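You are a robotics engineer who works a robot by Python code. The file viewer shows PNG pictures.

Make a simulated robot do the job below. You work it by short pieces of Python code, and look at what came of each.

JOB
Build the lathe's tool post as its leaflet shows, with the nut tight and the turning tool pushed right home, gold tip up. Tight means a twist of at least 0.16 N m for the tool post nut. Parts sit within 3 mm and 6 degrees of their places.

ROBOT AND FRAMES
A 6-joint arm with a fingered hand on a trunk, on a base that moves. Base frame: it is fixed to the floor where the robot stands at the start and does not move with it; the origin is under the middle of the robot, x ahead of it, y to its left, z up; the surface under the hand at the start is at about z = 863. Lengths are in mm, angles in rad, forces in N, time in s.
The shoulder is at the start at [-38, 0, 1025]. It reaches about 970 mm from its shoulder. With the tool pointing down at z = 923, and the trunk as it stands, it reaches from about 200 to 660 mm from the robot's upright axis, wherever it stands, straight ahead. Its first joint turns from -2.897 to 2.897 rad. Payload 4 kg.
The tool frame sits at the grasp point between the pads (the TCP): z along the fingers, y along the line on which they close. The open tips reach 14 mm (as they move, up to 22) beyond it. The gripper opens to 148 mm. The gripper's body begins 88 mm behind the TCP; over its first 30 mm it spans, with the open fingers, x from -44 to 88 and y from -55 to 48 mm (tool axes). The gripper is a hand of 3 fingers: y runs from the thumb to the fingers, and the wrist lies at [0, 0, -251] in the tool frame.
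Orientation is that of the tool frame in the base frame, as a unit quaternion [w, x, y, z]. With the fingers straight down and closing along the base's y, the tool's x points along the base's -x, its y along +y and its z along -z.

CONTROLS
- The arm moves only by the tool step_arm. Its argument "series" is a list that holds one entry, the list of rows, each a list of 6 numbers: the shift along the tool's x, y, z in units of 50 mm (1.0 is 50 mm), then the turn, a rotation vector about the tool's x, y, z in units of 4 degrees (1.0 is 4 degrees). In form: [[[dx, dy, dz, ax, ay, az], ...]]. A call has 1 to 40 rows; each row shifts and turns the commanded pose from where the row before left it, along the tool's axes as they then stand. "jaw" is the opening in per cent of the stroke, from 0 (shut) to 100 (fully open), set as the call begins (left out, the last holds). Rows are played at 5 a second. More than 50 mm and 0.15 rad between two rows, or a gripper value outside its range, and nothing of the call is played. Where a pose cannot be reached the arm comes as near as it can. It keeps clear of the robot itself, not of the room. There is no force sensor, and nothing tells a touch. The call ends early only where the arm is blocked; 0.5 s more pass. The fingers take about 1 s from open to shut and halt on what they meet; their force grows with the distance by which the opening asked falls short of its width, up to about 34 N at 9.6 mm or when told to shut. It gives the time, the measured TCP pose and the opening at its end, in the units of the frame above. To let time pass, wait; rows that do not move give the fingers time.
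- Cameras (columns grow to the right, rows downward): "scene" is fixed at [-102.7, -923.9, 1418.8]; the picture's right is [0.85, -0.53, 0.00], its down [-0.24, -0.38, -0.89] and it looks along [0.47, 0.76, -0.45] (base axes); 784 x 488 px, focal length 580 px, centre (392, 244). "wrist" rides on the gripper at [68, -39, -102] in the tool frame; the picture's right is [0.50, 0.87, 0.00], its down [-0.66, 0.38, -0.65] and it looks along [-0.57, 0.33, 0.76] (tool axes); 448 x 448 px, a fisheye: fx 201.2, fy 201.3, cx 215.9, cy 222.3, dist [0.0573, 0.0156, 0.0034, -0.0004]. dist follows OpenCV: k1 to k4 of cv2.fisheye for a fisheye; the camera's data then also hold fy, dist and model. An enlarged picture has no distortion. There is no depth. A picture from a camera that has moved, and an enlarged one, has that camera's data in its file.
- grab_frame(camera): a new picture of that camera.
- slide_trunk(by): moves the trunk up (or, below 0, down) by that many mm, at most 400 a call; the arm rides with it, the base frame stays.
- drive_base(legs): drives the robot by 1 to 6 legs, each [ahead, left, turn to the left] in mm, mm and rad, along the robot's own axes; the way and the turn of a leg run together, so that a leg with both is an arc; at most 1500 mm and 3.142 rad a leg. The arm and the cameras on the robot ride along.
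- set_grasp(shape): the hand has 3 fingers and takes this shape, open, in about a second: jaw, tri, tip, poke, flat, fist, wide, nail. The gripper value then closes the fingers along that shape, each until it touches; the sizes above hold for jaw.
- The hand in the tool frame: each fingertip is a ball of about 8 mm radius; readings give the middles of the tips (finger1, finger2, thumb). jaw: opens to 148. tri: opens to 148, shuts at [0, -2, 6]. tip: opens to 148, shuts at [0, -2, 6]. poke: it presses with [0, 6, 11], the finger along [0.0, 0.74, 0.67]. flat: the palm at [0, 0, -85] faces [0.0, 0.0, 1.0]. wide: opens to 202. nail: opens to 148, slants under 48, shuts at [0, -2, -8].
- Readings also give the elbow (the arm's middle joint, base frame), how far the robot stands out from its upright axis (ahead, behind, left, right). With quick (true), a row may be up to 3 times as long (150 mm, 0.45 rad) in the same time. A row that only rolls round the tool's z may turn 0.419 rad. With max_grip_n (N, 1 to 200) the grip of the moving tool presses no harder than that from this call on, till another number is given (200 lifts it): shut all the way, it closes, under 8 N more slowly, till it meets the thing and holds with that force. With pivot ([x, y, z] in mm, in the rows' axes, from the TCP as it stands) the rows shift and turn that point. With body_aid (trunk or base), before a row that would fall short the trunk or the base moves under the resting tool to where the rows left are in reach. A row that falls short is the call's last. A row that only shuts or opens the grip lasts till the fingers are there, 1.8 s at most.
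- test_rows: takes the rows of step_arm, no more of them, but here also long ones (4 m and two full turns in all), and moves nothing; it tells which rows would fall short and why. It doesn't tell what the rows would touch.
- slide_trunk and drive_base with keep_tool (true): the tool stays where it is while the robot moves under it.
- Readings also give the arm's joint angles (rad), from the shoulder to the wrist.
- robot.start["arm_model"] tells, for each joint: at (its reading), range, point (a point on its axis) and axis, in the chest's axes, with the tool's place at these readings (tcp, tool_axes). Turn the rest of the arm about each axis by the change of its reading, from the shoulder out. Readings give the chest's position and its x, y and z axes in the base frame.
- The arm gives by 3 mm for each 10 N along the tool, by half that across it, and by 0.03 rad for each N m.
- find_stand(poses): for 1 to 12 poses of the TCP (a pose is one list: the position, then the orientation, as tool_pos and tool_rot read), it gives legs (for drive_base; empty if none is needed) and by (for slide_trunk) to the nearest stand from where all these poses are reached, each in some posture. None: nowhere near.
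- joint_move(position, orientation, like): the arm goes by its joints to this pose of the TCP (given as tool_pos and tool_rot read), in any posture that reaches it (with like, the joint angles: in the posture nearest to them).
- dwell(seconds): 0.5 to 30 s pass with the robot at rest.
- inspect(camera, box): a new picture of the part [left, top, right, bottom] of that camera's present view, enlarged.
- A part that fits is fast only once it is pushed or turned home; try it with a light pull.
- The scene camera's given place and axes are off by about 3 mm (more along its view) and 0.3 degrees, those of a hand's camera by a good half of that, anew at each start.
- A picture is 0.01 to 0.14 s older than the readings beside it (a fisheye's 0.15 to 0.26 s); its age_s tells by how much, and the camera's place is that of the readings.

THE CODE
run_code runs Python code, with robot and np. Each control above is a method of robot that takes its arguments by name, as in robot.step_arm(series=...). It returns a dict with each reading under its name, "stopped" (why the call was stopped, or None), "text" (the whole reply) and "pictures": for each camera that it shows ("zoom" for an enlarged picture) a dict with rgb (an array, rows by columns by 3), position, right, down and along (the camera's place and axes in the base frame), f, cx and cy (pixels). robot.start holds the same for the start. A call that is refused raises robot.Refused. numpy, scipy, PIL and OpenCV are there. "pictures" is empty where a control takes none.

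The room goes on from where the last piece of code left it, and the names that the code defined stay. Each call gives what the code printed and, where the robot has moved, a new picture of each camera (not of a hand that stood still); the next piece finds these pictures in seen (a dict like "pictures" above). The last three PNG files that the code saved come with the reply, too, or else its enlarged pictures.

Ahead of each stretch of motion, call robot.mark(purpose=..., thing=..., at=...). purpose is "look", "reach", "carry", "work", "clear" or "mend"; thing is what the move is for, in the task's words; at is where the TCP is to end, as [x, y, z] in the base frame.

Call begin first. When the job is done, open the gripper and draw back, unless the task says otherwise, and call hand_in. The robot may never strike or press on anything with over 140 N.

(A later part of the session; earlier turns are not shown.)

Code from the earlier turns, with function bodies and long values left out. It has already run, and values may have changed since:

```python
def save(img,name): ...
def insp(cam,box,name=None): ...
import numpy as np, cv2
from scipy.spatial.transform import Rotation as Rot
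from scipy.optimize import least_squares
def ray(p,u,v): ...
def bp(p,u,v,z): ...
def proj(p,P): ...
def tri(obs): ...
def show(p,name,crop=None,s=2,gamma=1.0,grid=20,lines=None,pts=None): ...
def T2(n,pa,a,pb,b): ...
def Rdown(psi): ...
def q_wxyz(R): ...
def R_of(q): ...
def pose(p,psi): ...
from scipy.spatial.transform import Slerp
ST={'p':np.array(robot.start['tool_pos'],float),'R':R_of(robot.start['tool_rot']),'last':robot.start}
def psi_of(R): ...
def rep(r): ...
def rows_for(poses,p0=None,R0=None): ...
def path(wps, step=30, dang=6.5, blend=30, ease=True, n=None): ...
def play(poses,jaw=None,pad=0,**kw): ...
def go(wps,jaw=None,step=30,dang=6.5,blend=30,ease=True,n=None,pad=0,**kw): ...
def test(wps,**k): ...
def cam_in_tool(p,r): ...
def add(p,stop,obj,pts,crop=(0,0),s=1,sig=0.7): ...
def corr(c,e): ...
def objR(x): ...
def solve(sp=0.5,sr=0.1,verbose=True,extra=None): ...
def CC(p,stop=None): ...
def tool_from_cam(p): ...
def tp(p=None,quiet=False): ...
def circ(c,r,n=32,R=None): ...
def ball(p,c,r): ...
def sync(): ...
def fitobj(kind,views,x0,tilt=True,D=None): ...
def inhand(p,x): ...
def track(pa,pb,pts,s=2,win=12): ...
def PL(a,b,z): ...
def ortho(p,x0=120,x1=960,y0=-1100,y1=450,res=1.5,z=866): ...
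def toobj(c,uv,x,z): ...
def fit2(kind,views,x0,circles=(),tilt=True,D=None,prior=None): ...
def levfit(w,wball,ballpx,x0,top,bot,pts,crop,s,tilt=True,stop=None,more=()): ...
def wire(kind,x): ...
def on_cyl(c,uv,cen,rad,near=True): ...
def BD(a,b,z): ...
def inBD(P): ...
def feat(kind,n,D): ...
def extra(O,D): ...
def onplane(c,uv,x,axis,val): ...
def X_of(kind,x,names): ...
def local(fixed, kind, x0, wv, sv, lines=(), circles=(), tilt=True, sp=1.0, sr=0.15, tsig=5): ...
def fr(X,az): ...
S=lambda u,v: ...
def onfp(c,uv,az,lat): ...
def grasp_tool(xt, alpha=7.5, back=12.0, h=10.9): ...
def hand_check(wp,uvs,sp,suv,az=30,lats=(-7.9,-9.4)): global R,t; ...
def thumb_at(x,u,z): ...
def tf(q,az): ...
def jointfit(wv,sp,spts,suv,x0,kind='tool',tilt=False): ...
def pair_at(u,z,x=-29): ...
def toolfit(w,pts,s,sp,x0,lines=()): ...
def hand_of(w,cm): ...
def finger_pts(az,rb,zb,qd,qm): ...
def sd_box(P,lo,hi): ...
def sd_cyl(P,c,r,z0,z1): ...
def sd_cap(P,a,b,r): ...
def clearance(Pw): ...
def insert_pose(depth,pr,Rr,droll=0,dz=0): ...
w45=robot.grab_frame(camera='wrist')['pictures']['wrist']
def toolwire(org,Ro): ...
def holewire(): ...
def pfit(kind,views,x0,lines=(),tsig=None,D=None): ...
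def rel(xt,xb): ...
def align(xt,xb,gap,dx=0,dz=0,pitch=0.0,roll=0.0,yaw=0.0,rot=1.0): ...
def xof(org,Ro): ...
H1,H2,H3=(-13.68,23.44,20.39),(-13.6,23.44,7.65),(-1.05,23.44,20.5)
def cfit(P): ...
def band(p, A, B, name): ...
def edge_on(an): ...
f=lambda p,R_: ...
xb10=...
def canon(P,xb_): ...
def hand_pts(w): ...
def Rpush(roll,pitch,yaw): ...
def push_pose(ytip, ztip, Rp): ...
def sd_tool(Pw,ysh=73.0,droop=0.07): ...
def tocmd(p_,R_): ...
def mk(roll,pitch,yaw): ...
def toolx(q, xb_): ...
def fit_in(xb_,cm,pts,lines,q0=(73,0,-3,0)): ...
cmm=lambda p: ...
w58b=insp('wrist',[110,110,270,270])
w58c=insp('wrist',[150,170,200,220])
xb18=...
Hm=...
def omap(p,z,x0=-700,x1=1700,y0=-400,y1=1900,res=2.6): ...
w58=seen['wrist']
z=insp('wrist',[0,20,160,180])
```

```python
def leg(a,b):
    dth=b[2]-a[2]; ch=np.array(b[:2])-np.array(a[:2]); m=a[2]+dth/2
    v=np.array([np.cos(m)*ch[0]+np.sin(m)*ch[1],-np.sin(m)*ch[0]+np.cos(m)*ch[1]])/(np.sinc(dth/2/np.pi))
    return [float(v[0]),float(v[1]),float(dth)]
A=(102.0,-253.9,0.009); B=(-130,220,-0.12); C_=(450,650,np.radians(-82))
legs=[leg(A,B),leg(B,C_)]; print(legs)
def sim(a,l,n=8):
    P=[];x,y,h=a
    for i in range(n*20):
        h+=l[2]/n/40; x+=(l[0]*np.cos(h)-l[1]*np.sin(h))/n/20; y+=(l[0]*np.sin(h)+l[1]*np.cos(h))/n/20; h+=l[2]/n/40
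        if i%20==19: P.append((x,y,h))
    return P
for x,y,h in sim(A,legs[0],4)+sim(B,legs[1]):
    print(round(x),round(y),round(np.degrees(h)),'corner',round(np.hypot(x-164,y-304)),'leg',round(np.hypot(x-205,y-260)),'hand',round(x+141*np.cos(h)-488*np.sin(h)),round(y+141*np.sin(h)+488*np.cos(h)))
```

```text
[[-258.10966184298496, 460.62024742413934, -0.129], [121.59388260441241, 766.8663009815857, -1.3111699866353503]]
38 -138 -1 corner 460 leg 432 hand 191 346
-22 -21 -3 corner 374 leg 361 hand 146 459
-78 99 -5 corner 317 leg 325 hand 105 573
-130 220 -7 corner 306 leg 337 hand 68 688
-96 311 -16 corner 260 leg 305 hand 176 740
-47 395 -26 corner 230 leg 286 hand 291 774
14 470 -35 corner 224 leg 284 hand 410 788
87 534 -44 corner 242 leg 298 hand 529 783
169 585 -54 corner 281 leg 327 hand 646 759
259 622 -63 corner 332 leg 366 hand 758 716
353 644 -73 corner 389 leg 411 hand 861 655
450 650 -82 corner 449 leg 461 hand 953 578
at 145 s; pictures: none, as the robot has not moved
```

```python
B=(-165,255,-0.15); legs=[leg(A,B),leg(B,C_)]
print(min(np.hypot(x-205,y-260) for x,y,h in sim(A,legs[0],8)+sim(B,legs[1],16)))
robot.mark(purpose='reach',thing='tool post nut',at=[682,170,885])
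r=robot.drive_base(legs=legs); print(r['text'])
```

```text
312.563172869871
t: 156.3
tool_pos: [946.0, 573.1, 960.0]
tool_rot: [0.124, 0.915, 0.381, -0.041]
gripper_width: 0.1
shape: jaw
fingertips: [[5.2, 6.0, 6.1], [-3.4, 2.3, 4.2], [-0.2, -2.7, 5.5]]
joint angles: [-1.398, 0.393, 0.0, 1.684, -0.517, 1.063, 1.016]
elbow: [623.1, 617.0, 1346.9]
trunk travel left (down, up): [-175.0, 142.0]
robot x, y, heading: [441.8, 647.6, -1.421]
stands out: [260.0, 313.0, 542.0, 260.0]
chest position: [432.7, 714.2, 1030.5]
chest axes: [[0.1453, -0.9714, -0.1876], [0.989, 0.1479, 0.0003], [0.0274, -0.1855, 0.9823]]
cut short: leg 2
at 156 s; pictures: scene, wrist
```

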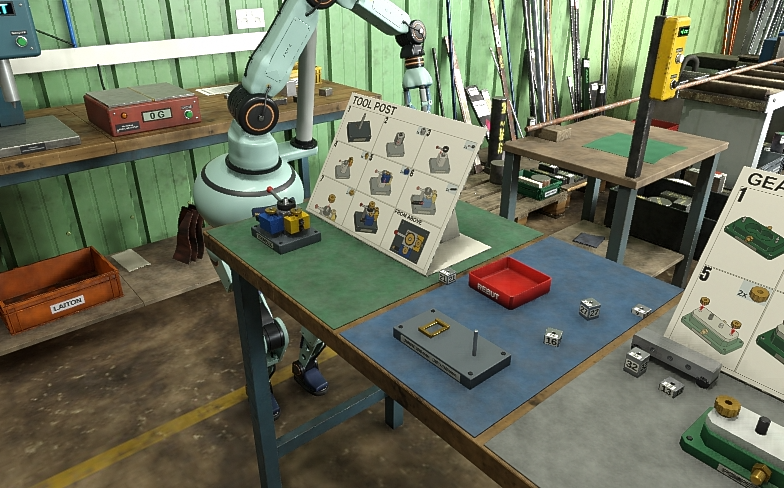

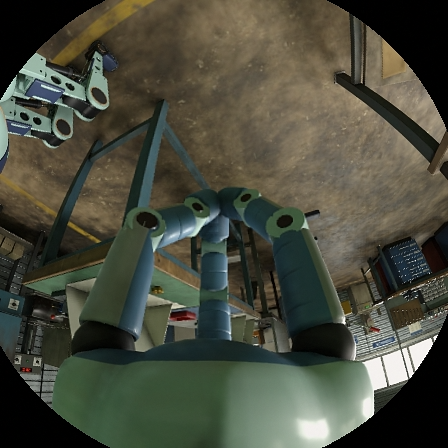

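```python
print(r['stopped'],[k for k in r if k not in('text','pictures')])
w59=insp('wrist',[140,268,180,308]); show(w59,'a.png',s=2,gamma=0.5)
w59b=insp('wrist',[50,230,230,410]); show(w59b,'b.png',s=2,gamma=0.6)
s59=insp('scene',[235,175,335,255],'c.png')
```

```text
None ['stopped', 't', 'tool_pos', 'tool_rot', 'gripper_width', 'shape', 'fingertips', 'joint angles', 'elbow', 'trunk travel left (down, up)', 'robot x, y, heading', 'stands out', 'chest position', 'chest axes', 'cut short']
at 156 s; pictures: a.png, b.png, c.png
```

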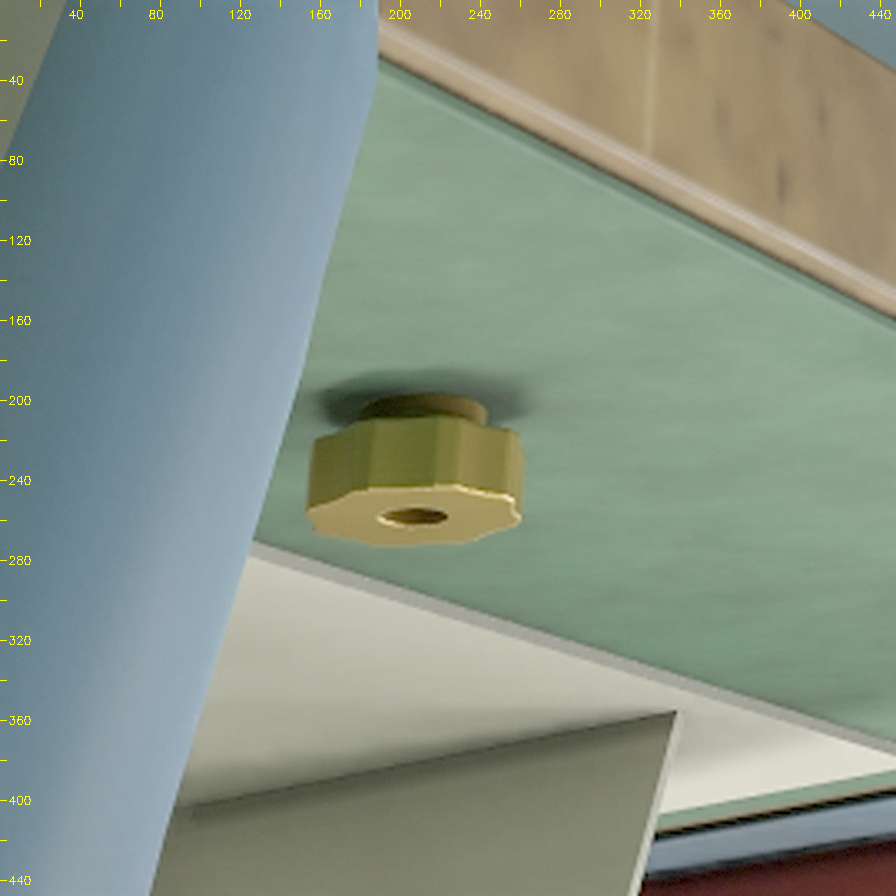

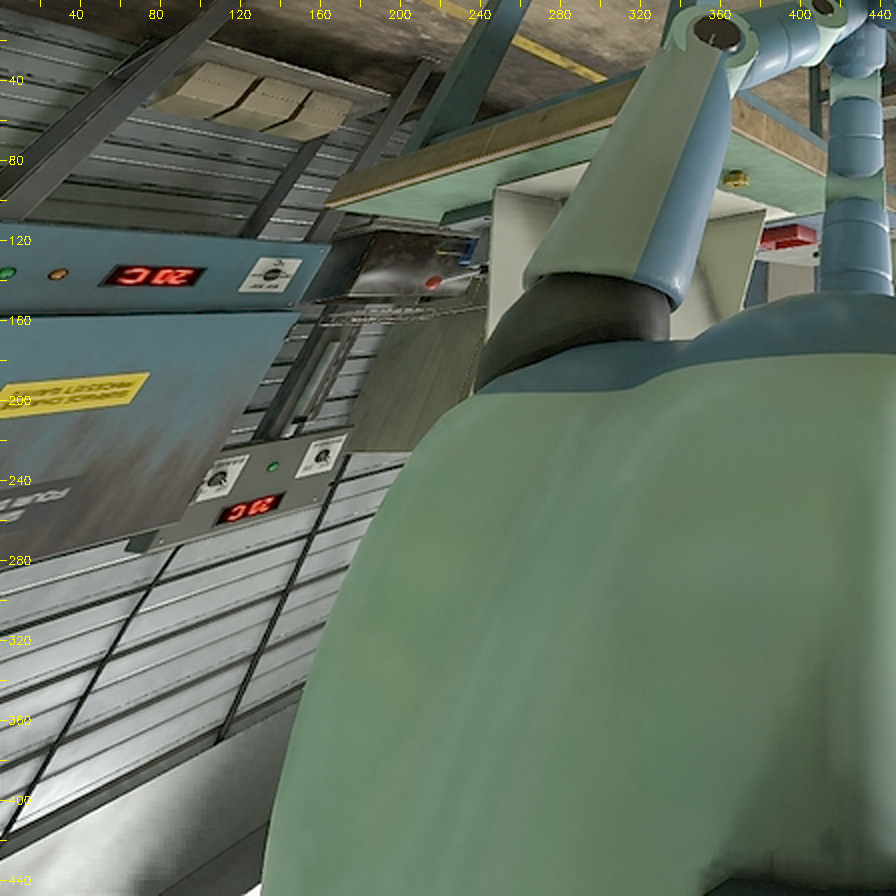

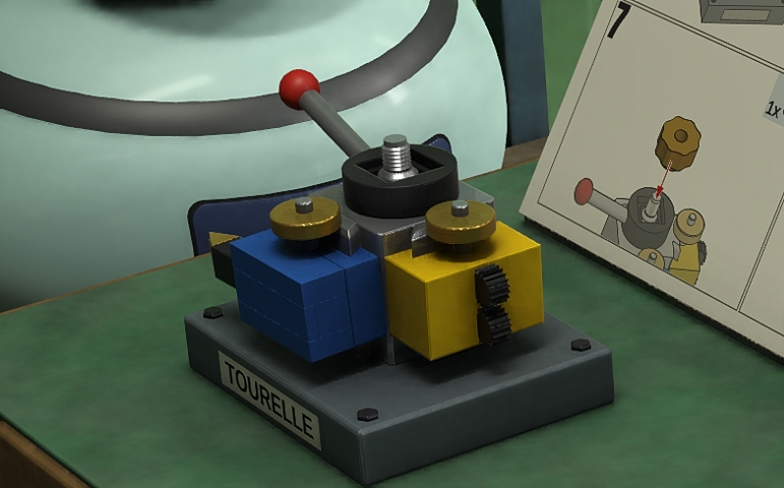

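```python
c=CC(w59)
nb=bp(c,423/2,411/2,864.4); print('nut bottom',nb,'range',np.linalg.norm(nb-c['position']),'mm/px',np.linalg.norm(nb-c['position'])/c['f']/2, c['f'])
o,d=ray(c,413/2,516/2); k=(nb[:2]-o[:2])@d[:2]/(d[:2]@d[:2]); print('top',o+k*d)
print('foot edge',bp(c,254/2,540/2,864.4),bp(c,895/2,742/2,864.4),'rib tip',bp(c,677/2,712/2,867),bp(c,190/2,810/2,867),'table back',bp(c,380/2,45/2,863),bp(c,895/2,310/2,863))
cb=CC(w59b); print('foot left corner',bp(cb,494/2,187/2,865),bp(cb,583/2,165/2,865))
s59f=seen['scene']; cs=CC(s59f,'S')
z=insp('scene',[300,80,500,280]); show(z,'a.png',s=1.5)
print(ST['p'],r['tool_pos'])
```

```text
nut bottom [679.64 172.66 864.4 ] range 604.0692292088299 mm/px 0.18072918537841967 1671.2
top [679.52 172.73 881.19]
foot edge [619.01 121.23 864.4 ] [ 651.84 -101.43  864.4 ] rib tip [629.11 -33.49 867.  ] [501.29 -53.15 867.  ] table back [745.49 306.98 863.  ] [764.2  177.67 863.  ]
foot left corner [396.4 273.  865. ] [543.45 288.88 865.  ]
[241.34 232.23 958.07] [946.0, 573.1, 960.0]
at 156 s; pictures: a.png
```

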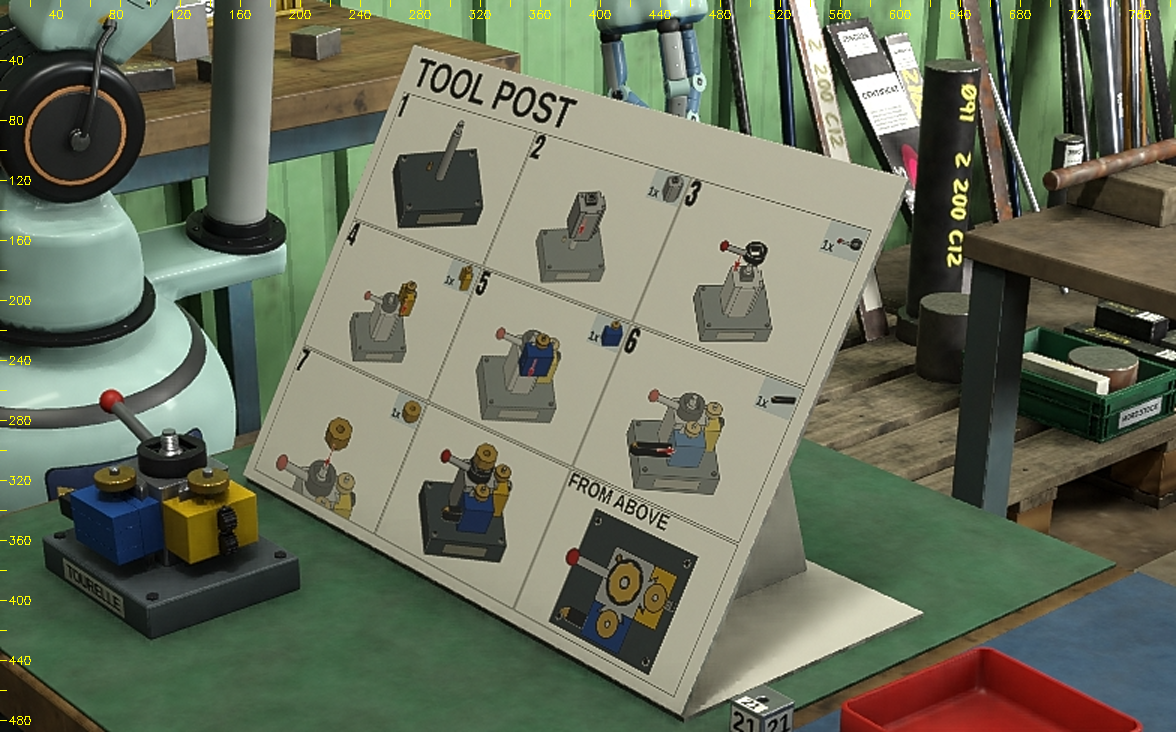

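```python
dH=Rot.from_euler('z',-1.421-0.009)
pc=dH.apply(ST['p']-[102.0,-253.9,0])+[441.8,647.6,0]; Rcm=dH*ST['R']
qq=r['tool_rot']; Rm=Rot.from_quat([qq[1],qq[2],qq[3],qq[0]])
print(pc,r['tool_pos'],np.degrees((Rm*Rcm.inv()).as_rotvec()),psi_of(Rcm))
ST['p']=pc; ST['R']=Rcm
zc=CC(z,'S')
BL=bp(zc,244/1.5,473/1.5,865); BR=bp(zc,684/1.5,720/1.5,865); print(BL,BR)
ex=(BL-BR)/np.linalg.norm(BL-BR)
for uv,B0 in [((415,45),BL),((910,179),BR)]:
    o,d=ray(zc,uv[0]/1.5,uv[1]/1.5); k=(B0-o)@ex/(d@ex); print('top corner',o+k*d)
NUT=np.array([679.6,172.7,864.4])
wps=[((800,345,985),Slerp([0,1],Rot.concatenate([Rcm,Rdown(-140)]))(0.8)),((704,190,962),Rdown(-140)),((683,173,930),Rdown(-140))]
print(robot.test_rows(series=[rows_for(path(wps+[((679.6,172.7,882),Rdown(-140))]))])['text'])
```

```text
[942.68 577.85 958.07] [946.0, 573.1, 960.0] [ 0.09 -0.24 -0.36] -133.39447620984367
[410.37 291.32 865.  ] [ 468.39 -135.83  865.  ]
top corner [ 559.69  311.61 1126.92]
top corner [ 614.54 -115.98 1129.21]
every row is in reach
fingertips at the last pose, as now bent (base frame): [[688.0, 169.0, 876.0], [678.0, 166.0, 878.0], [678.0, 173.0, 877.0]]
at 156 s; pictures: scene, wrist
```

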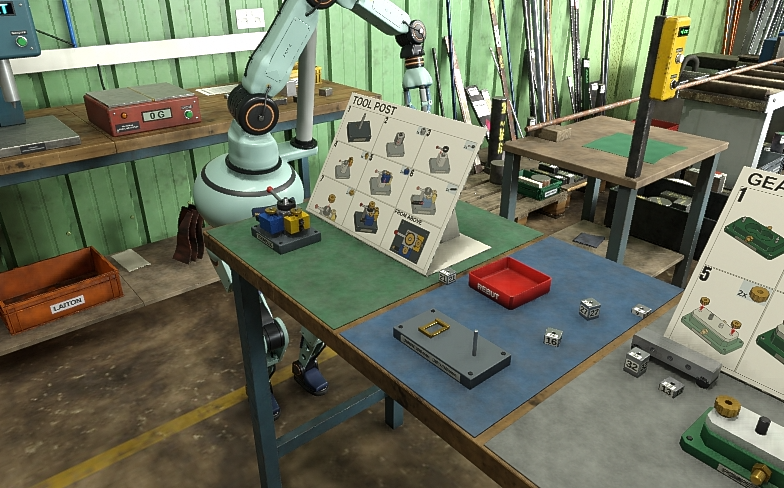

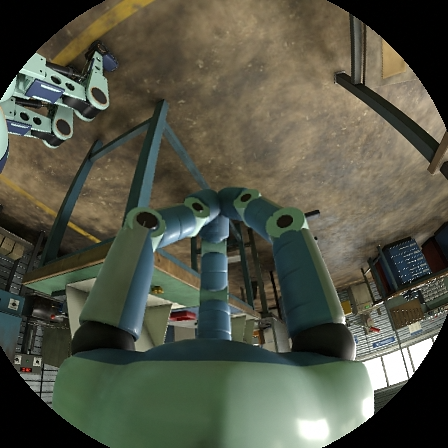

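```python
robot.mark(purpose='reach',thing='tool post nut',at=[680,173,883])
r=go(wps,jaw=39,step=34,blend=45,max_grip_n=9)
w60=robot.grab_frame(camera='wrist')['pictures']['wrist']
u,v=proj(CC(w60),np.array([[679.6,172.7,875]]))[0]; print(u,v)
w60c=insp('wrist',[int(u-32),int(v-32),int(u+32),int(v+32)]); show(w60c,'a.png',s=2,gamma=0.6)
```

```text
t 160.1 pos [683.0, 170.8, 931.2] psi -140.12 lean [ 0.4 -0.1] w 58.2 stop None | cmd [683. 173. 930.] -140.00
  tips [[31.8, 18.5, 4.7], [-32.3, 18.3, 6.2], [0.2, -36.0, 6.6]] J [-0.319, 0.433, 0.0, 1.445, -0.063, 1.08, -0.204]
209.29198489666766 173.4930892281729
at 160 s; pictures: scene, wrist, a.png
```

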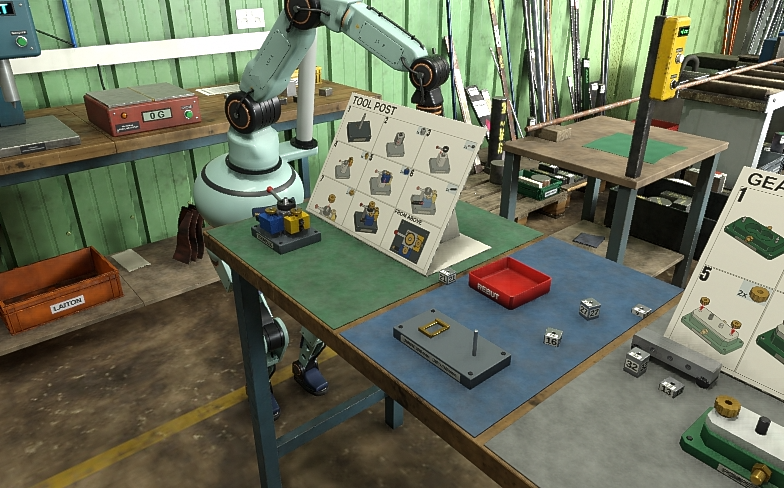

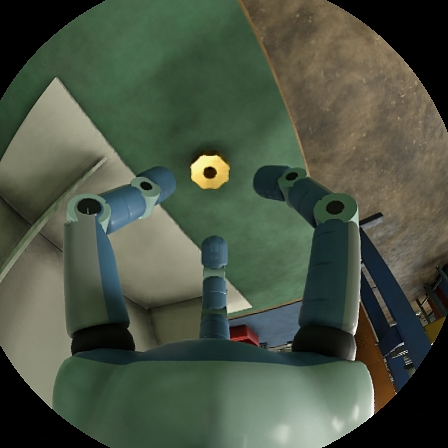

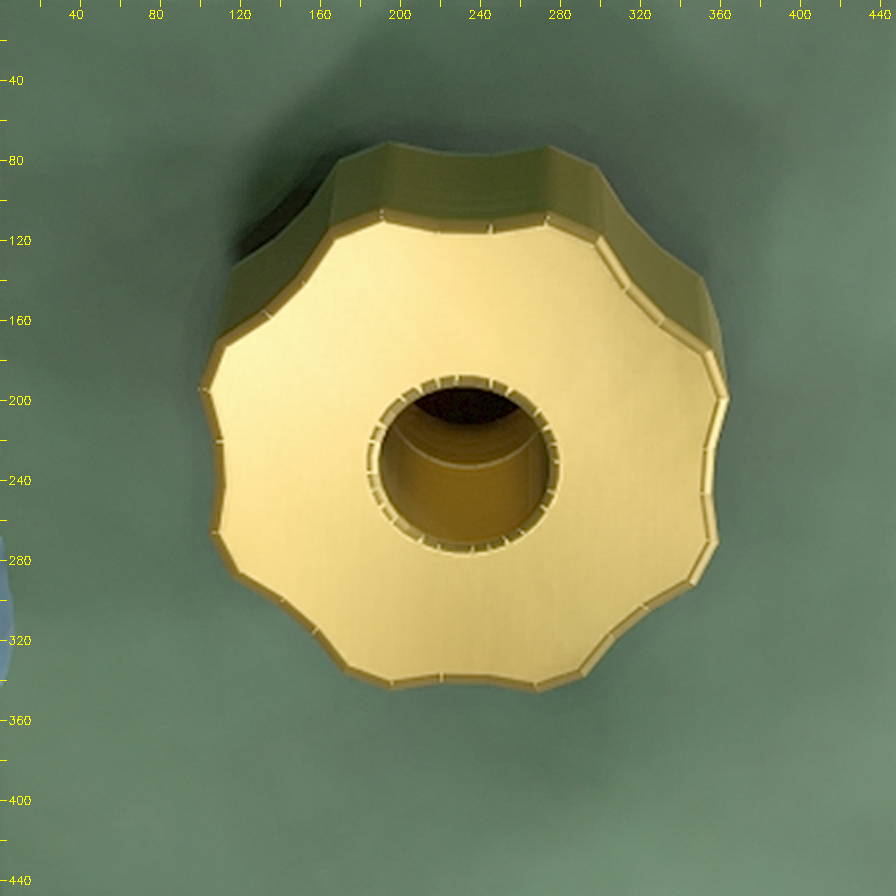

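```python
c=CC(w60c)
print(tri([(c,463/2,463/2),(CC(w59),413/2,516/2)]))
LOB=[(381,209),(549,211),(600,232),(715,345),(729,397),(719,542),(697,587),(586,677),(540,692),(391,691),(345,671),(232,575),(211,532),(199,389),(219,343),(330,235)]
VAL=[(440,222),(492,222),(631,284),(665,317),(716,450),(714,497),(647,611),(614,640),(442,684),(313,634),(281,604),(215,441),(264,311),(300,281)]
for zt_ in (881.2,):
    P=np.array([bp(c,u/2,v/2,zt_) for u,v in LOB]); s=least_squares(lambda q:np.linalg.norm(P[:,:2]-q[:2],axis=1)-q[2],[680,172,18]); print(s.x,s.fun.round(1))
    NC=s.x[:2]; V=np.array([bp(c,u/2,v/2,zt_) for u,v in VAL]); print('valley r',np.linalg.norm(V[:,:2]-NC,axis=1).round(1))
    print('lobe az',np.degrees(np.arctan2(P[:,1]-NC[1],P[:,0]-NC[0])).round(0))
    print('hole r',[round(np.linalg.norm(bp(c,u/2,v/2,zt_)[:2]-NC),1) for u,v in [(380,463),(548,463),(463,387),(463,544)]])
    for top,bot in [((381,209),(391,142)),((549,211),(550,146))]:
        Pt=bp(c,top[0]/2,top[1]/2,zt_); o,d=ray(c,bot[0]/2,bot[1]/2); k=(Pt[:2]-o[:2])@d[:2]/(d[:2]@d[:2]); print('band bottom',o+k*d)
t60,R60=tool_from_cam(w60c); print(t60,ST['p'])
```

```text
(array([681.81, 176.83, 882.48]), [np.float64(0.03611880356239324), np.float64(0.0361188035623995)])
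[681.66 175.94  17.1 ] [ 0.1  0.1  0.1  0.2 -0.1 -0.1  0.   0.  -0.   0.1 -0.1  0.  -0.   0.1 -0.  -0.2]
valley r [15.8 15.8 15.6 15.6 15.7 15.8 15.6 15.7 15.9 15.8 15.7 15.8 15.8 15.6]
lobe az [  86.   52.   41.    7.   -4.  -39.  -50.  -84.  -95. -129. -140. -174.  175.  142.  131.   97.]
hole r [np.float64(5.5), np.float64(5.1), np.float64(5.3), np.float64(5.4)]
band bottom [683.11 192.97 870.52]
band bottom [692.31 189.45 870.94]
[683.64 172.03 931.22] [683. 173. 930.]
at 160 s; pictures: none, as the robot has not moved
```

```python
r=go([((681.1,176.8,905),Rdown(-141.5)),((681.1,177,881.8),Rdown(-142))],step=14,blend=10)
w61c=insp('wrist',[165,165,265,265]); show(w61c,'a.png',s=2,gamma=0.6)
print(tool_from_cam(w61c)[0])
```

```text
t 161.7 pos [681.6, 174.6, 881.6] psi -142.44 lean [0.22 0.07] w 58.2 stop None | cmd [681.1 177.  881.8] -142.00
  tips [[31.8, 18.5, 4.7], [-32.3, 18.3, 6.2], [0.2, -36.0, 6.6]] J [-0.314, 0.482, 0.0, 1.511, -0.066, 0.967, -0.161]
[680.32 174.2  881.43]
at 162 s; pictures: scene, wrist, a.png
```

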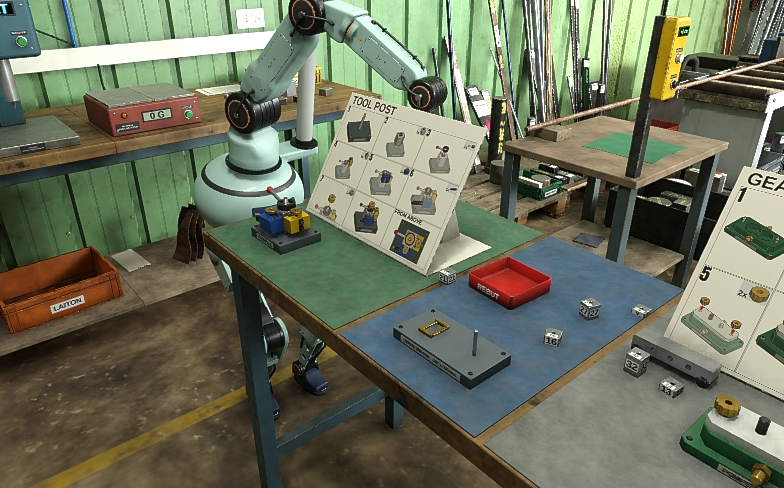

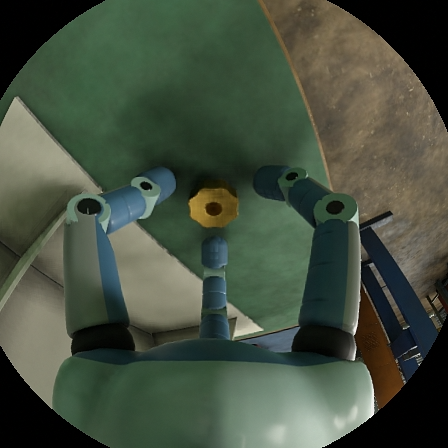

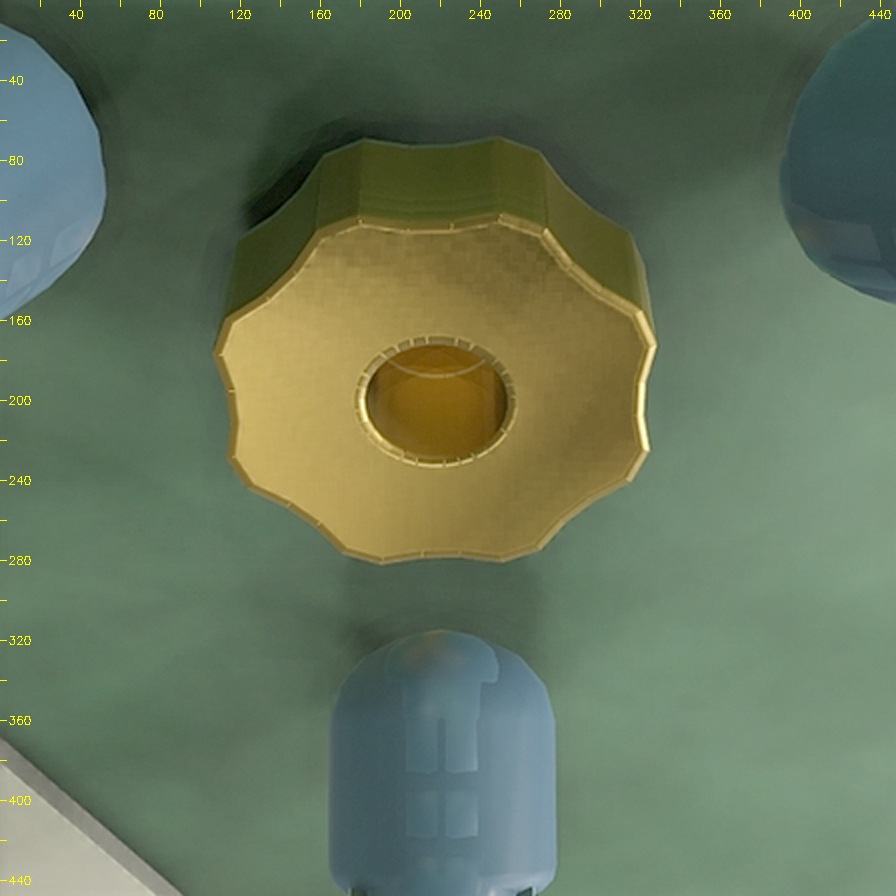

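```python
RN=17.1
def nutpts(x,idx,dz=0):
    an=np.array([x[3]-45*((i+1)//2)+(5.5 if i%2 else -5.5) for i in idx])
    Q=np.c_[RN*np.cos(np.radians(an)),RN*np.sin(np.radians(an)),np.full(len(an),dz)]
    return Rot.from_rotvec(np.radians([x[4],x[5],0])).apply(Q)+x[:3]
def nutfit(p,pts,x0,bot=None,hole=None,cam=None,tsig=10):
    cam=cam or CC(p)
    def res(x):
        o=[(proj(cam,nutpts(x,list(pts)))-np.array(list(pts.values()))/2).ravel()/0.6,x[4:6]/tsig]
        if bot: o.append((proj(cam,nutpts(x,list(bot),-BH))-np.array(list(bot.values()))/2).ravel()/0.6)
        return np.concatenate(o)
    s=least_squares(res,np.array(x0,float),loss='soft_l1',f_scale=2); sd=np.sqrt(np.diag(np.linalg.inv(s.jac.T@s.jac)))
    t_,R_=tool_from_cam(p); up=Rot.from_rotvec(np.radians([s.x[4],s.x[5],0])).apply([0,0,1])
    print('nut',s.x,'sd',sd,'max res %.1f'%np.abs(res(s.x)).max(),'\n in hand: top centre',R_.inv().apply(s.x[:3]-t_),'tilt',np.degrees(R_.inv().apply(up)[:2]))
    return s.x,R_.inv().apply(s.x[:3]-t_),R_.inv().apply(up)
N61=dict(enumerate([(360,215),(501,213),(546,228),(643,305),(657,347),(650,449),(632,483),(541,550),(502,562),(383,564),(344,553),(248,489),(228,457),(214,354),(228,314),(318,232)]))
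xn60,_,_=nutfit(w60c,dict(enumerate(LOB)),[681.7,176,881.2,91.5,0,0])
xn61,pn,un=nutfit(w61c,N61,[681.7,176,881.2,91.5,0,0])
for i,uv in [(0,(363,139)),(1,(500,138))]:
    Pt=nutpts(xn61,[i])[0]; o,d=ray(CC(w61c),uv[0]/2,uv[1]/2); k=(Pt[:2]-o[:2])@d[:2]/(d[:2]@d[:2]); print(Pt[2]-(o+k*d)[2])
```

```text
nut [681.55 175.92 881.04  91.16  -0.37  -0.12] sd [0.06 0.12 0.26 0.09 0.31 0.32] max res 4.8 
 in hand: top centre [ 0.71 -4.63 50.15] tilt [ 0.33 -0.  ]
nut [680.43 174.68 878.63  90.92  -0.36   0.11] sd [0.06 0.14 0.2  0.12 0.25 0.28] max res 4.4 
 in hand: top centre [ 0.36 -0.31  2.8 ] tilt [ 0.49 -0.14]
10.847748596200859
10.643104075185647
at 162 s; pictures: none, as the robot has not moved
```

```python
print(w59['rgb'].shape,w59['f'],w59['cx'],w59['cy'],w59['position'],w60c['f'],w61c['f'],w61c['position'])
L=[nutpts(xn60,list(range(16))+[0]),nutpts(xn60,list(range(16))+[0],-10.7)]
show(CC(w59),'a.png',s=2,gamma=0.5,lines=L)
w61=seen['wrist']
save(np.hstack([ortho(CC(w60),560,800,60,340,0.6,864.4),ortho(CC(w61),560,800,60,340,0.6,864.4)]),'b.png')
```

```text
(448, 448, 3) 1671.2 722.6 -360.6 [ 963.9  673.7 1040.6] 1312.5 866.4 [710.1 246.5 983.6]
at 162 s; pictures: a.png, b.png
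```

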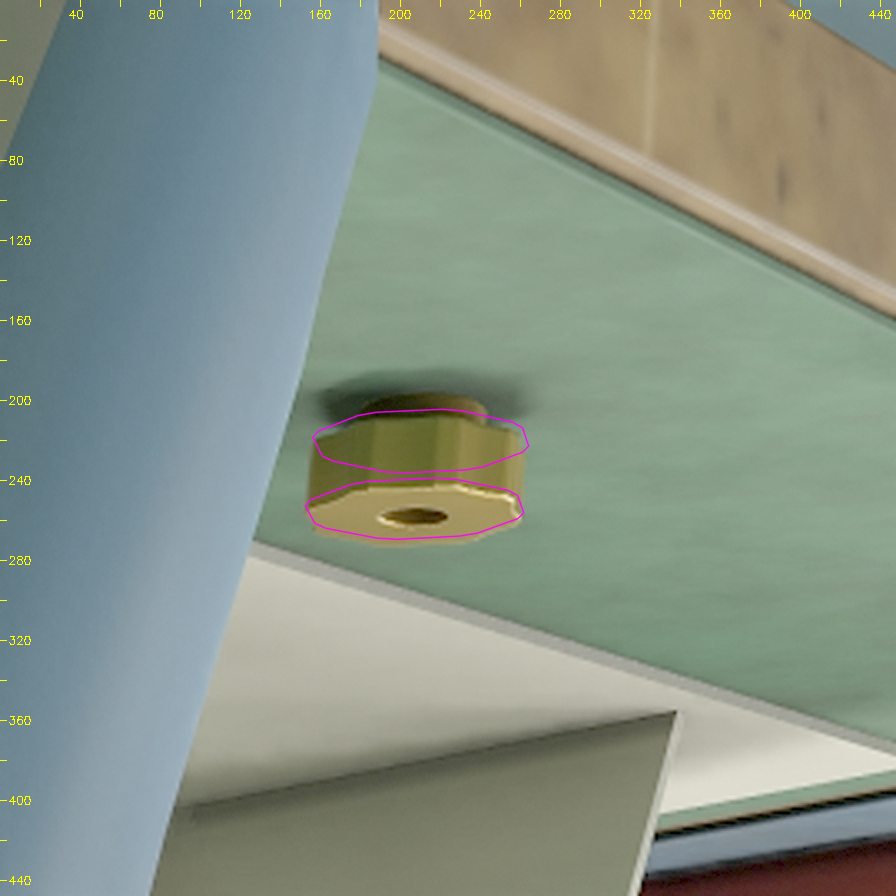

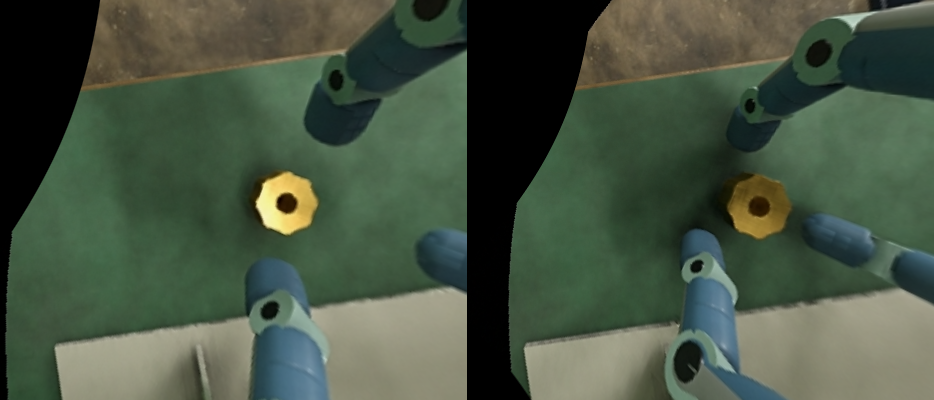

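```python
r=play([],jaw=17,pad=2,max_grip_n=9)
w62c=insp('wrist',[165,165,265,265]); show(w62c,'a.png',s=2,gamma=0.6)
```

```text
t 162.9 pos [681.7, 174.6, 881.2] psi -142.44 lean [0.22 0.07] w 31.1 stop None | cmd [681.1 177.  881.8] -142.00
  tips [[20.5, 11.6, 4.6], [-19.1, 11.0, 4.7], [-0.2, -20.9, 5.6]] J [-0.314, 0.482, 0.0, 1.511, -0.066, 0.967, -0.161]
at 163 s; pictures: scene, wrist, a.png
```

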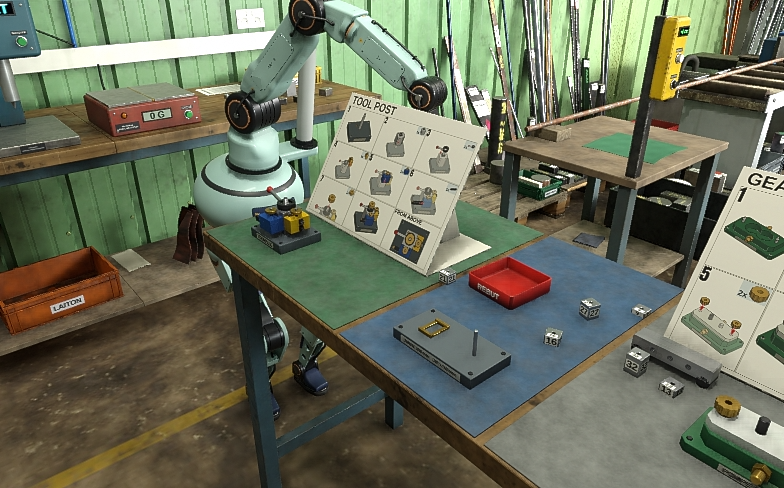

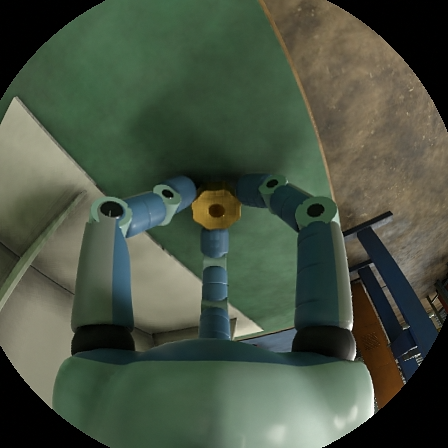

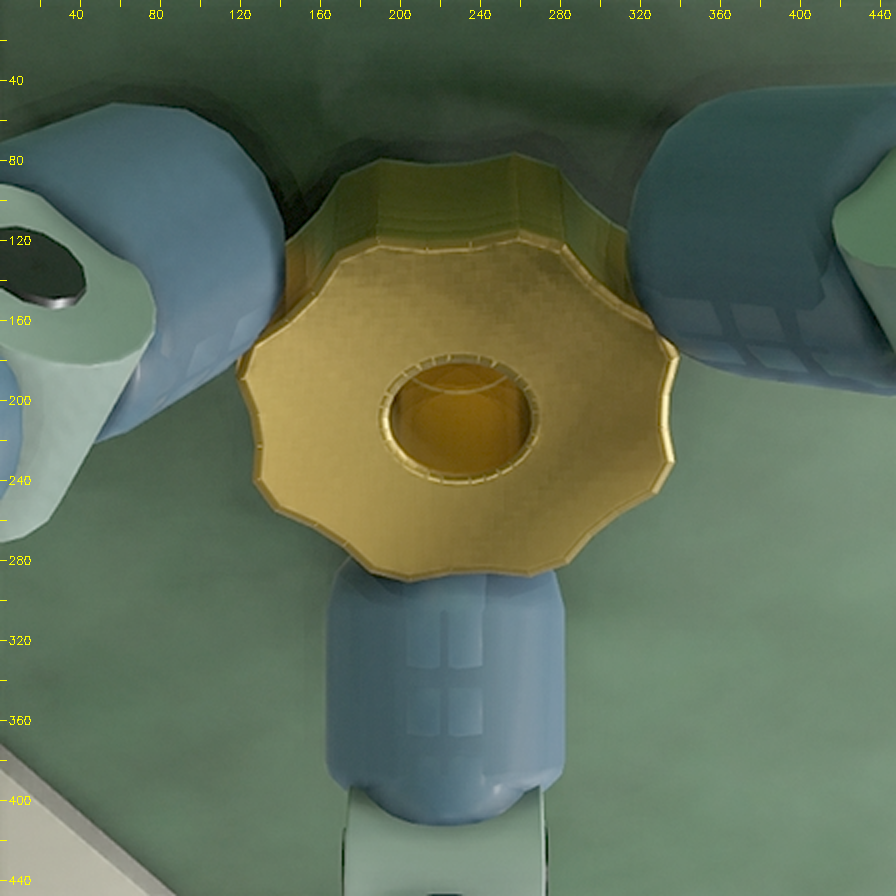

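```python
robot.mark(purpose='carry',thing='tool post nut',at=[313,167,970])
r=go([((683,180,910),Rdown(-142))],step=10)
w63c=insp('wrist',[165,165,265,265]); show(w63c,'a.png',s=2,gamma=0.6)
N62=dict(enumerate([(379,236),(519,230),(565,245),(663,318),(680,359),(675,461),(659,494),(569,562),(530,577),(410,582),(371,572),(274,511),(254,481),(237,377),(251,337),(338,254)]))
xn62,pn,un=nutfit(w62c,N62,[681.7,176,881.2,91.5,0,0])
N63=track(w62c,w63c,N62,win=8); print(np.round([np.array(N63[k])-N62[k] for k in N62]).tolist())
wps=[((692,215,970),Rdown(-138)),((680,375,1015),Rdown(-125)),((560,425,1020),Rdown(-108)),((430,370,1020),Rdown(-94)),((322,190,1018),Rdown(-78)),((313,167,1003),Rdown(-76))]
ps=path(wps,step=32,blend=50)
LF=np.array([(1-s)*((1-u)*np.array([410,293,865])+u*np.array([468,-136,865]))+s*((1-u)*np.array([562,314,1128])+u*np.array([620,-116,1128])) for s in np.linspace(0,1,40) for u in np.linspace(0,1,60)])
def leafclear(p,R_):
    Q=R_.inv().apply(LF-p); rr=np.hypot(Q[:,0],Q[:,1]); z=-Q[:,2]
    d1=np.hypot(np.maximum(rr-66,0),np.maximum(-20-z,0)); d2=np.linalg.norm(Q-[68,-39,-110],axis=1)-32
    return round(float(min(d1.min(),d2.min())))
print(len(ps),[leafclear(*q) for q in ps])
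print(robot.test_rows(series=[rows_for(ps)])['text'])
```

```text
t 164.4 pos [682.9, 176.9, 909.7] psi -142.44 lean [0.22 0.07] w 30.0 stop None | cmd [683. 180. 910.] -142.00
  tips [[20.5, 11.6, 4.6], [-19.1, 11.0, 4.7], [0.0, -20.8, 4.8]] J [-0.321, 0.44, 0.0, 1.496, -0.065, 1.025, -0.157]
nut [681.8  173.01 879.09  92.63  -0.32   0.55] sd [0.06 0.15 0.21 0.12 0.25 0.27] max res 3.9 
 in hand: top centre [0.33 1.78 2.03] tilt [0.82 0.14]
[[-6.0, 7.0], [-145.0, -322.0], [180.0, -338.0], [-12.0, 4.0], [-0.0, 11.0], [5.0, 5.0], [5.0, 6.0], [17.0, 63.0], [-12.0, 5.0], [-2.0, 7.0], [7.0, 9.0], [-1.0, 8.0], [2.0, 10.0], [-0.0, 11.0], [19.0, -5.0], [111.0, -25.0]]
26 [38, 42, 47, 51, 53, 55, 56, 56, 52, 44, 36, 35, 35, 34, 26, 18, 14, 14, 19, 30, 46, 63, 79, 95, 99, 100]
every row is in reach
fingertips at the last pose, as now bent (base frame): [[320.0, 189.0, 997.0], [328.0, 151.0, 997.0], [293.0, 162.0, 996.0]]
at 164 s; pictures: scene, wrist, a.png
```

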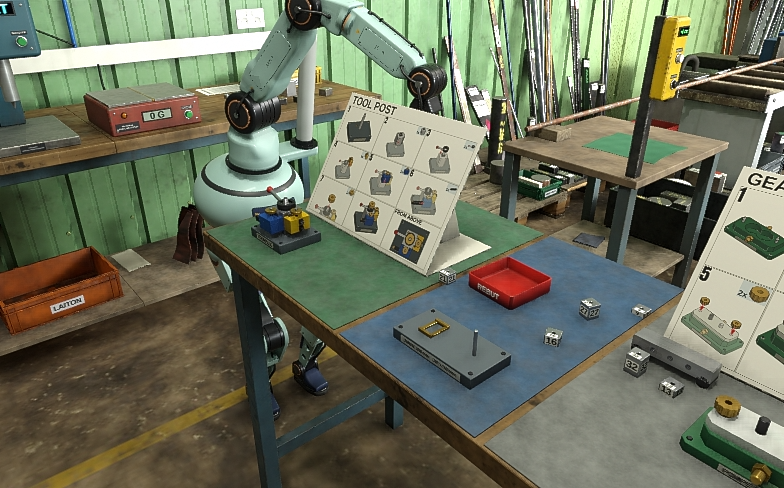

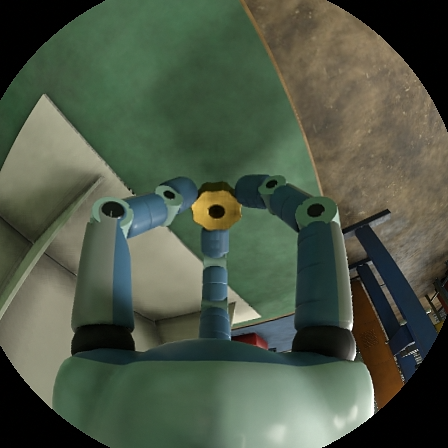

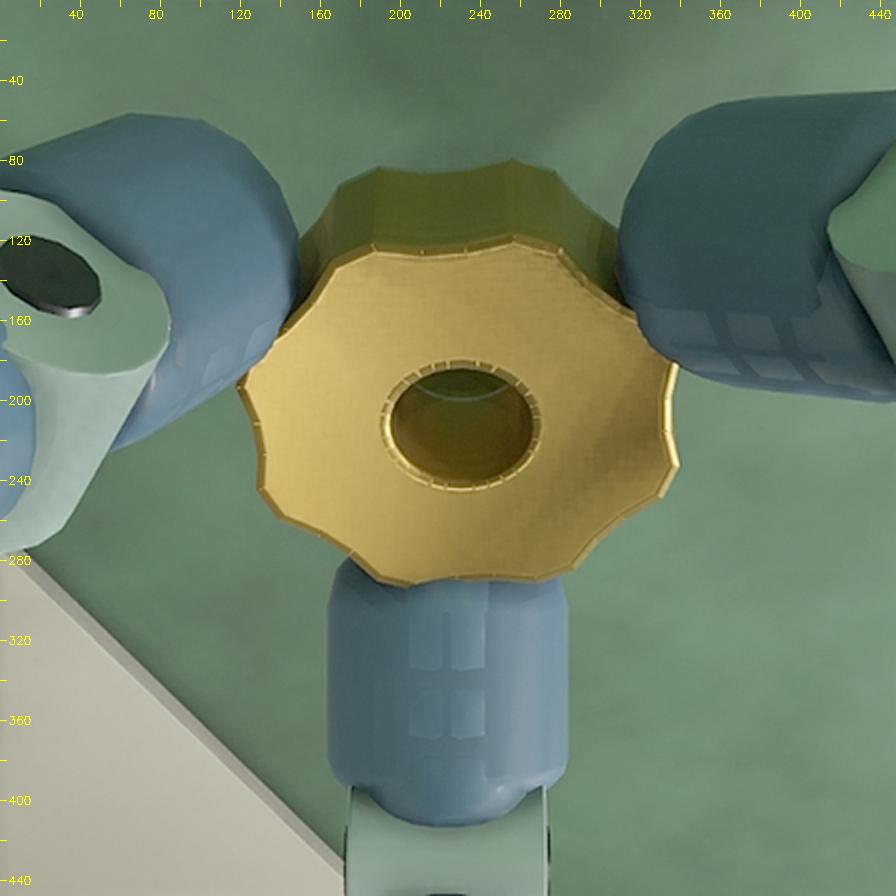

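```python
wps=[((694,215,970),Rdown(-138)),((688,380,1010),Rdown(-125)),((565,440,1020),Rdown(-108)),((420,400,1020),Rdown(-94)),((320,195,1020),Rdown(-78)),((313,167,1003),Rdown(-76))]
ps=path(wps,step=32,blend=50); cl=[leafclear(*q) for q in ps]; print(len(ps),cl)
tx=robot.test_rows(series=[rows_for(ps)])['text']; print(tx)
if min(cl)>=25 and tx.startswith('every'):
    r=play(ps)
    w64=robot.grab_frame(camera='wrist')['pictures']['wrist']
    w64c=insp('wrist',[165,165,265,265]); w64b=insp('wrist',[140,110,290,260]); show(w64c,'a.png',s=2,gamma=0.6); show(w64b,'b.png',s=2,gamma=0.6)
    s64=insp('scene',[250,140,330,220],'c.png')
```

```text
27 [38, 43, 49, 54, 57, 60, 63, 65, 62, 55, 49, 49, 51, 53, 50, 46, 43, 39, 35, 34, 41, 55, 70, 85, 98, 100, 100]
every row is in reach
fingertips at the last pose, as now bent (base frame): [[320.0, 188.0, 997.0], [328.0, 150.0, 997.0], [293.0, 161.0, 996.0]]
t 170.3 pos [312.8, 165.5, 1002.7] psi -76.19 lean [0.3 0.2] w 30.7 stop None | cmd [ 313.  167. 1003.] -76.00
  tips [[20.5, 11.6, 4.6], [-19.1, 11.0, 4.7], [0.1, -20.8, 5.0]] J [0.424, 0.284, 0.0, 1.487, 0.086, 1.204, -2.114]
at 170 s; pictures: scene, wrist, a.png, b.png, c.png
```

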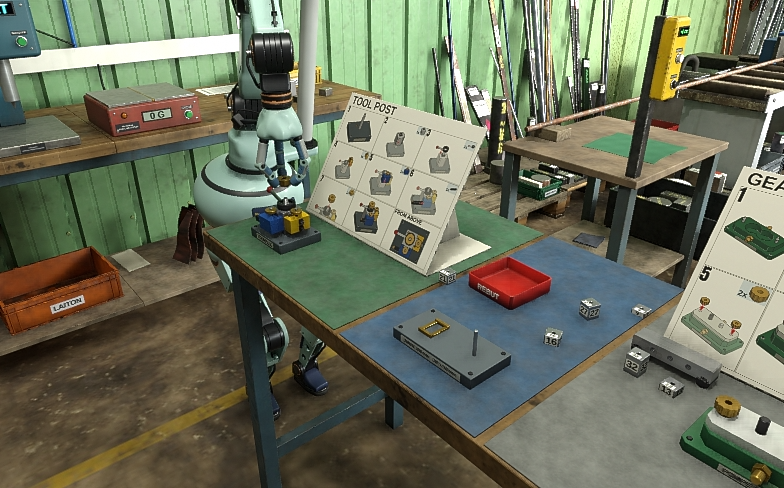

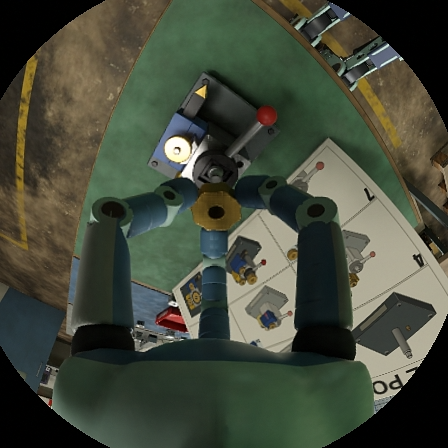

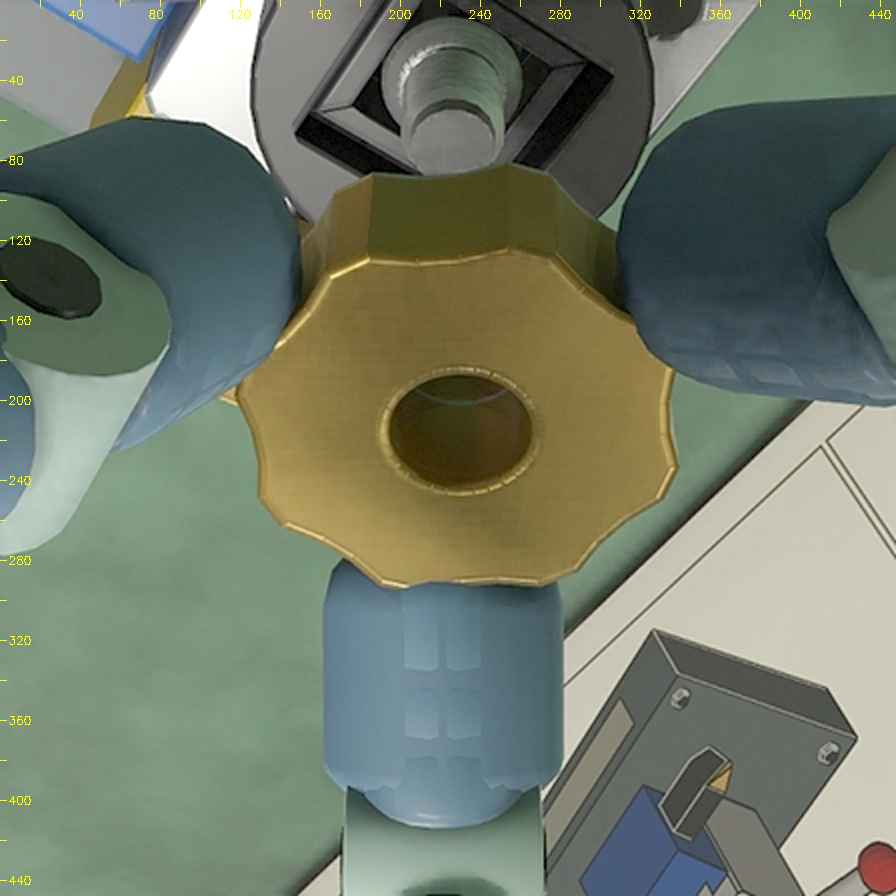

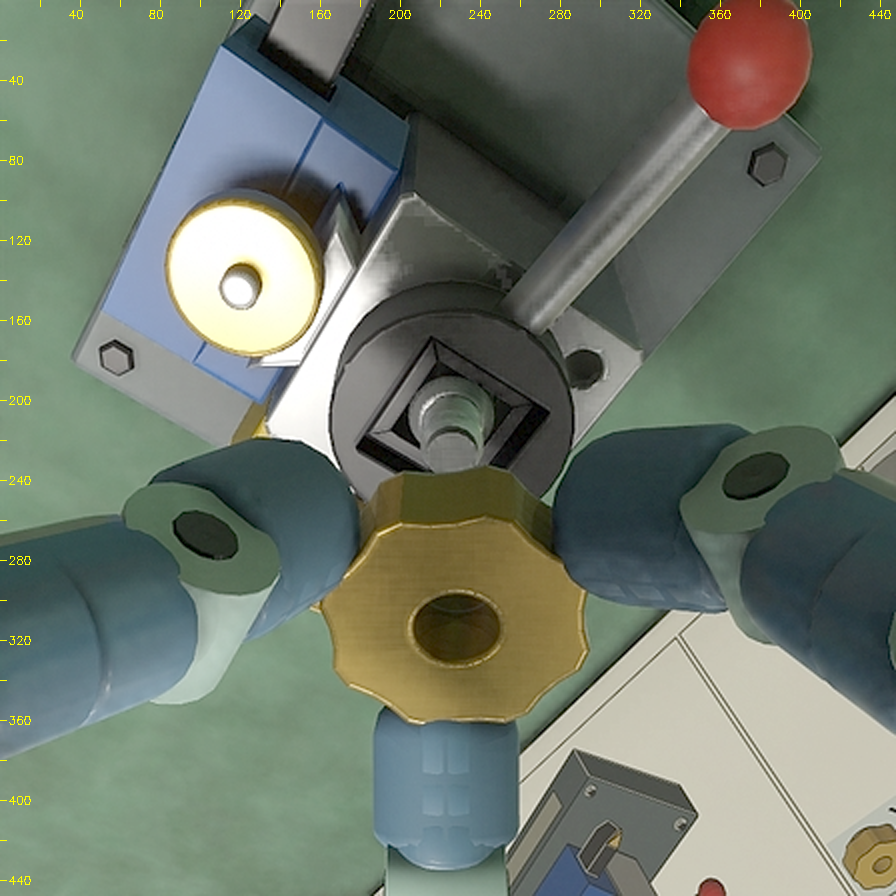

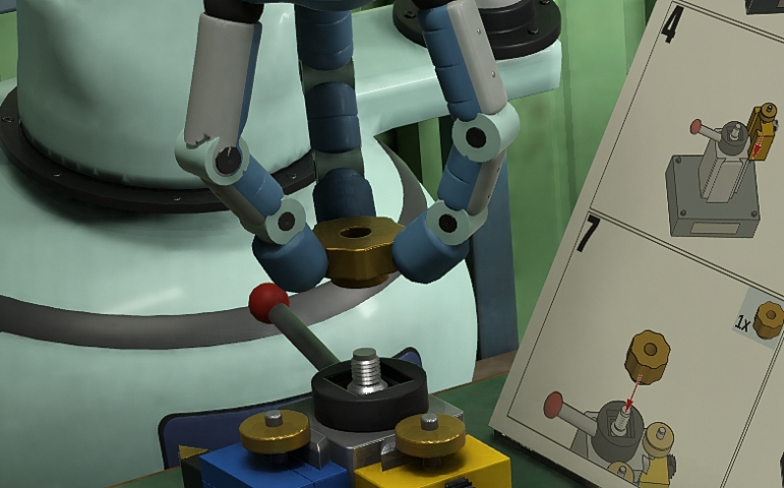

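```python
s64z=insp('scene',[265,168,305,212]); print(s64z['f']); show(s64z,'a.png',s=2,gamma=0.6,crop=[200,40,600,480])
w64d=insp('wrist',[190,150,240,200]); show(w64d,'b.png',s=2,gamma=0.7)
N64=dict(enumerate([(369,258),(512,249),(562,262),(660,332),(677,372),(679,466),(664,499),(579,571),(540,586),(423,591),(383,586),(282,527),(259,497),(236,396),(246,356),(329,277)]))
del N64[14],N64[3]
xn64,pn,un=nutfit(w64c,N64,[313,167,1001,158,0,0])
```

```text
6433.5
nut [ 314.21  168.29 1001.57  161.66    1.71    0.35] sd [0.14 0.14 0.26 0.13 0.3  0.29] max res 3.9 
 in hand: top centre [-0.24  2.22  1.11] tilt [-1.47  0.21]
at 170 s; pictures: a.png, b.png
```

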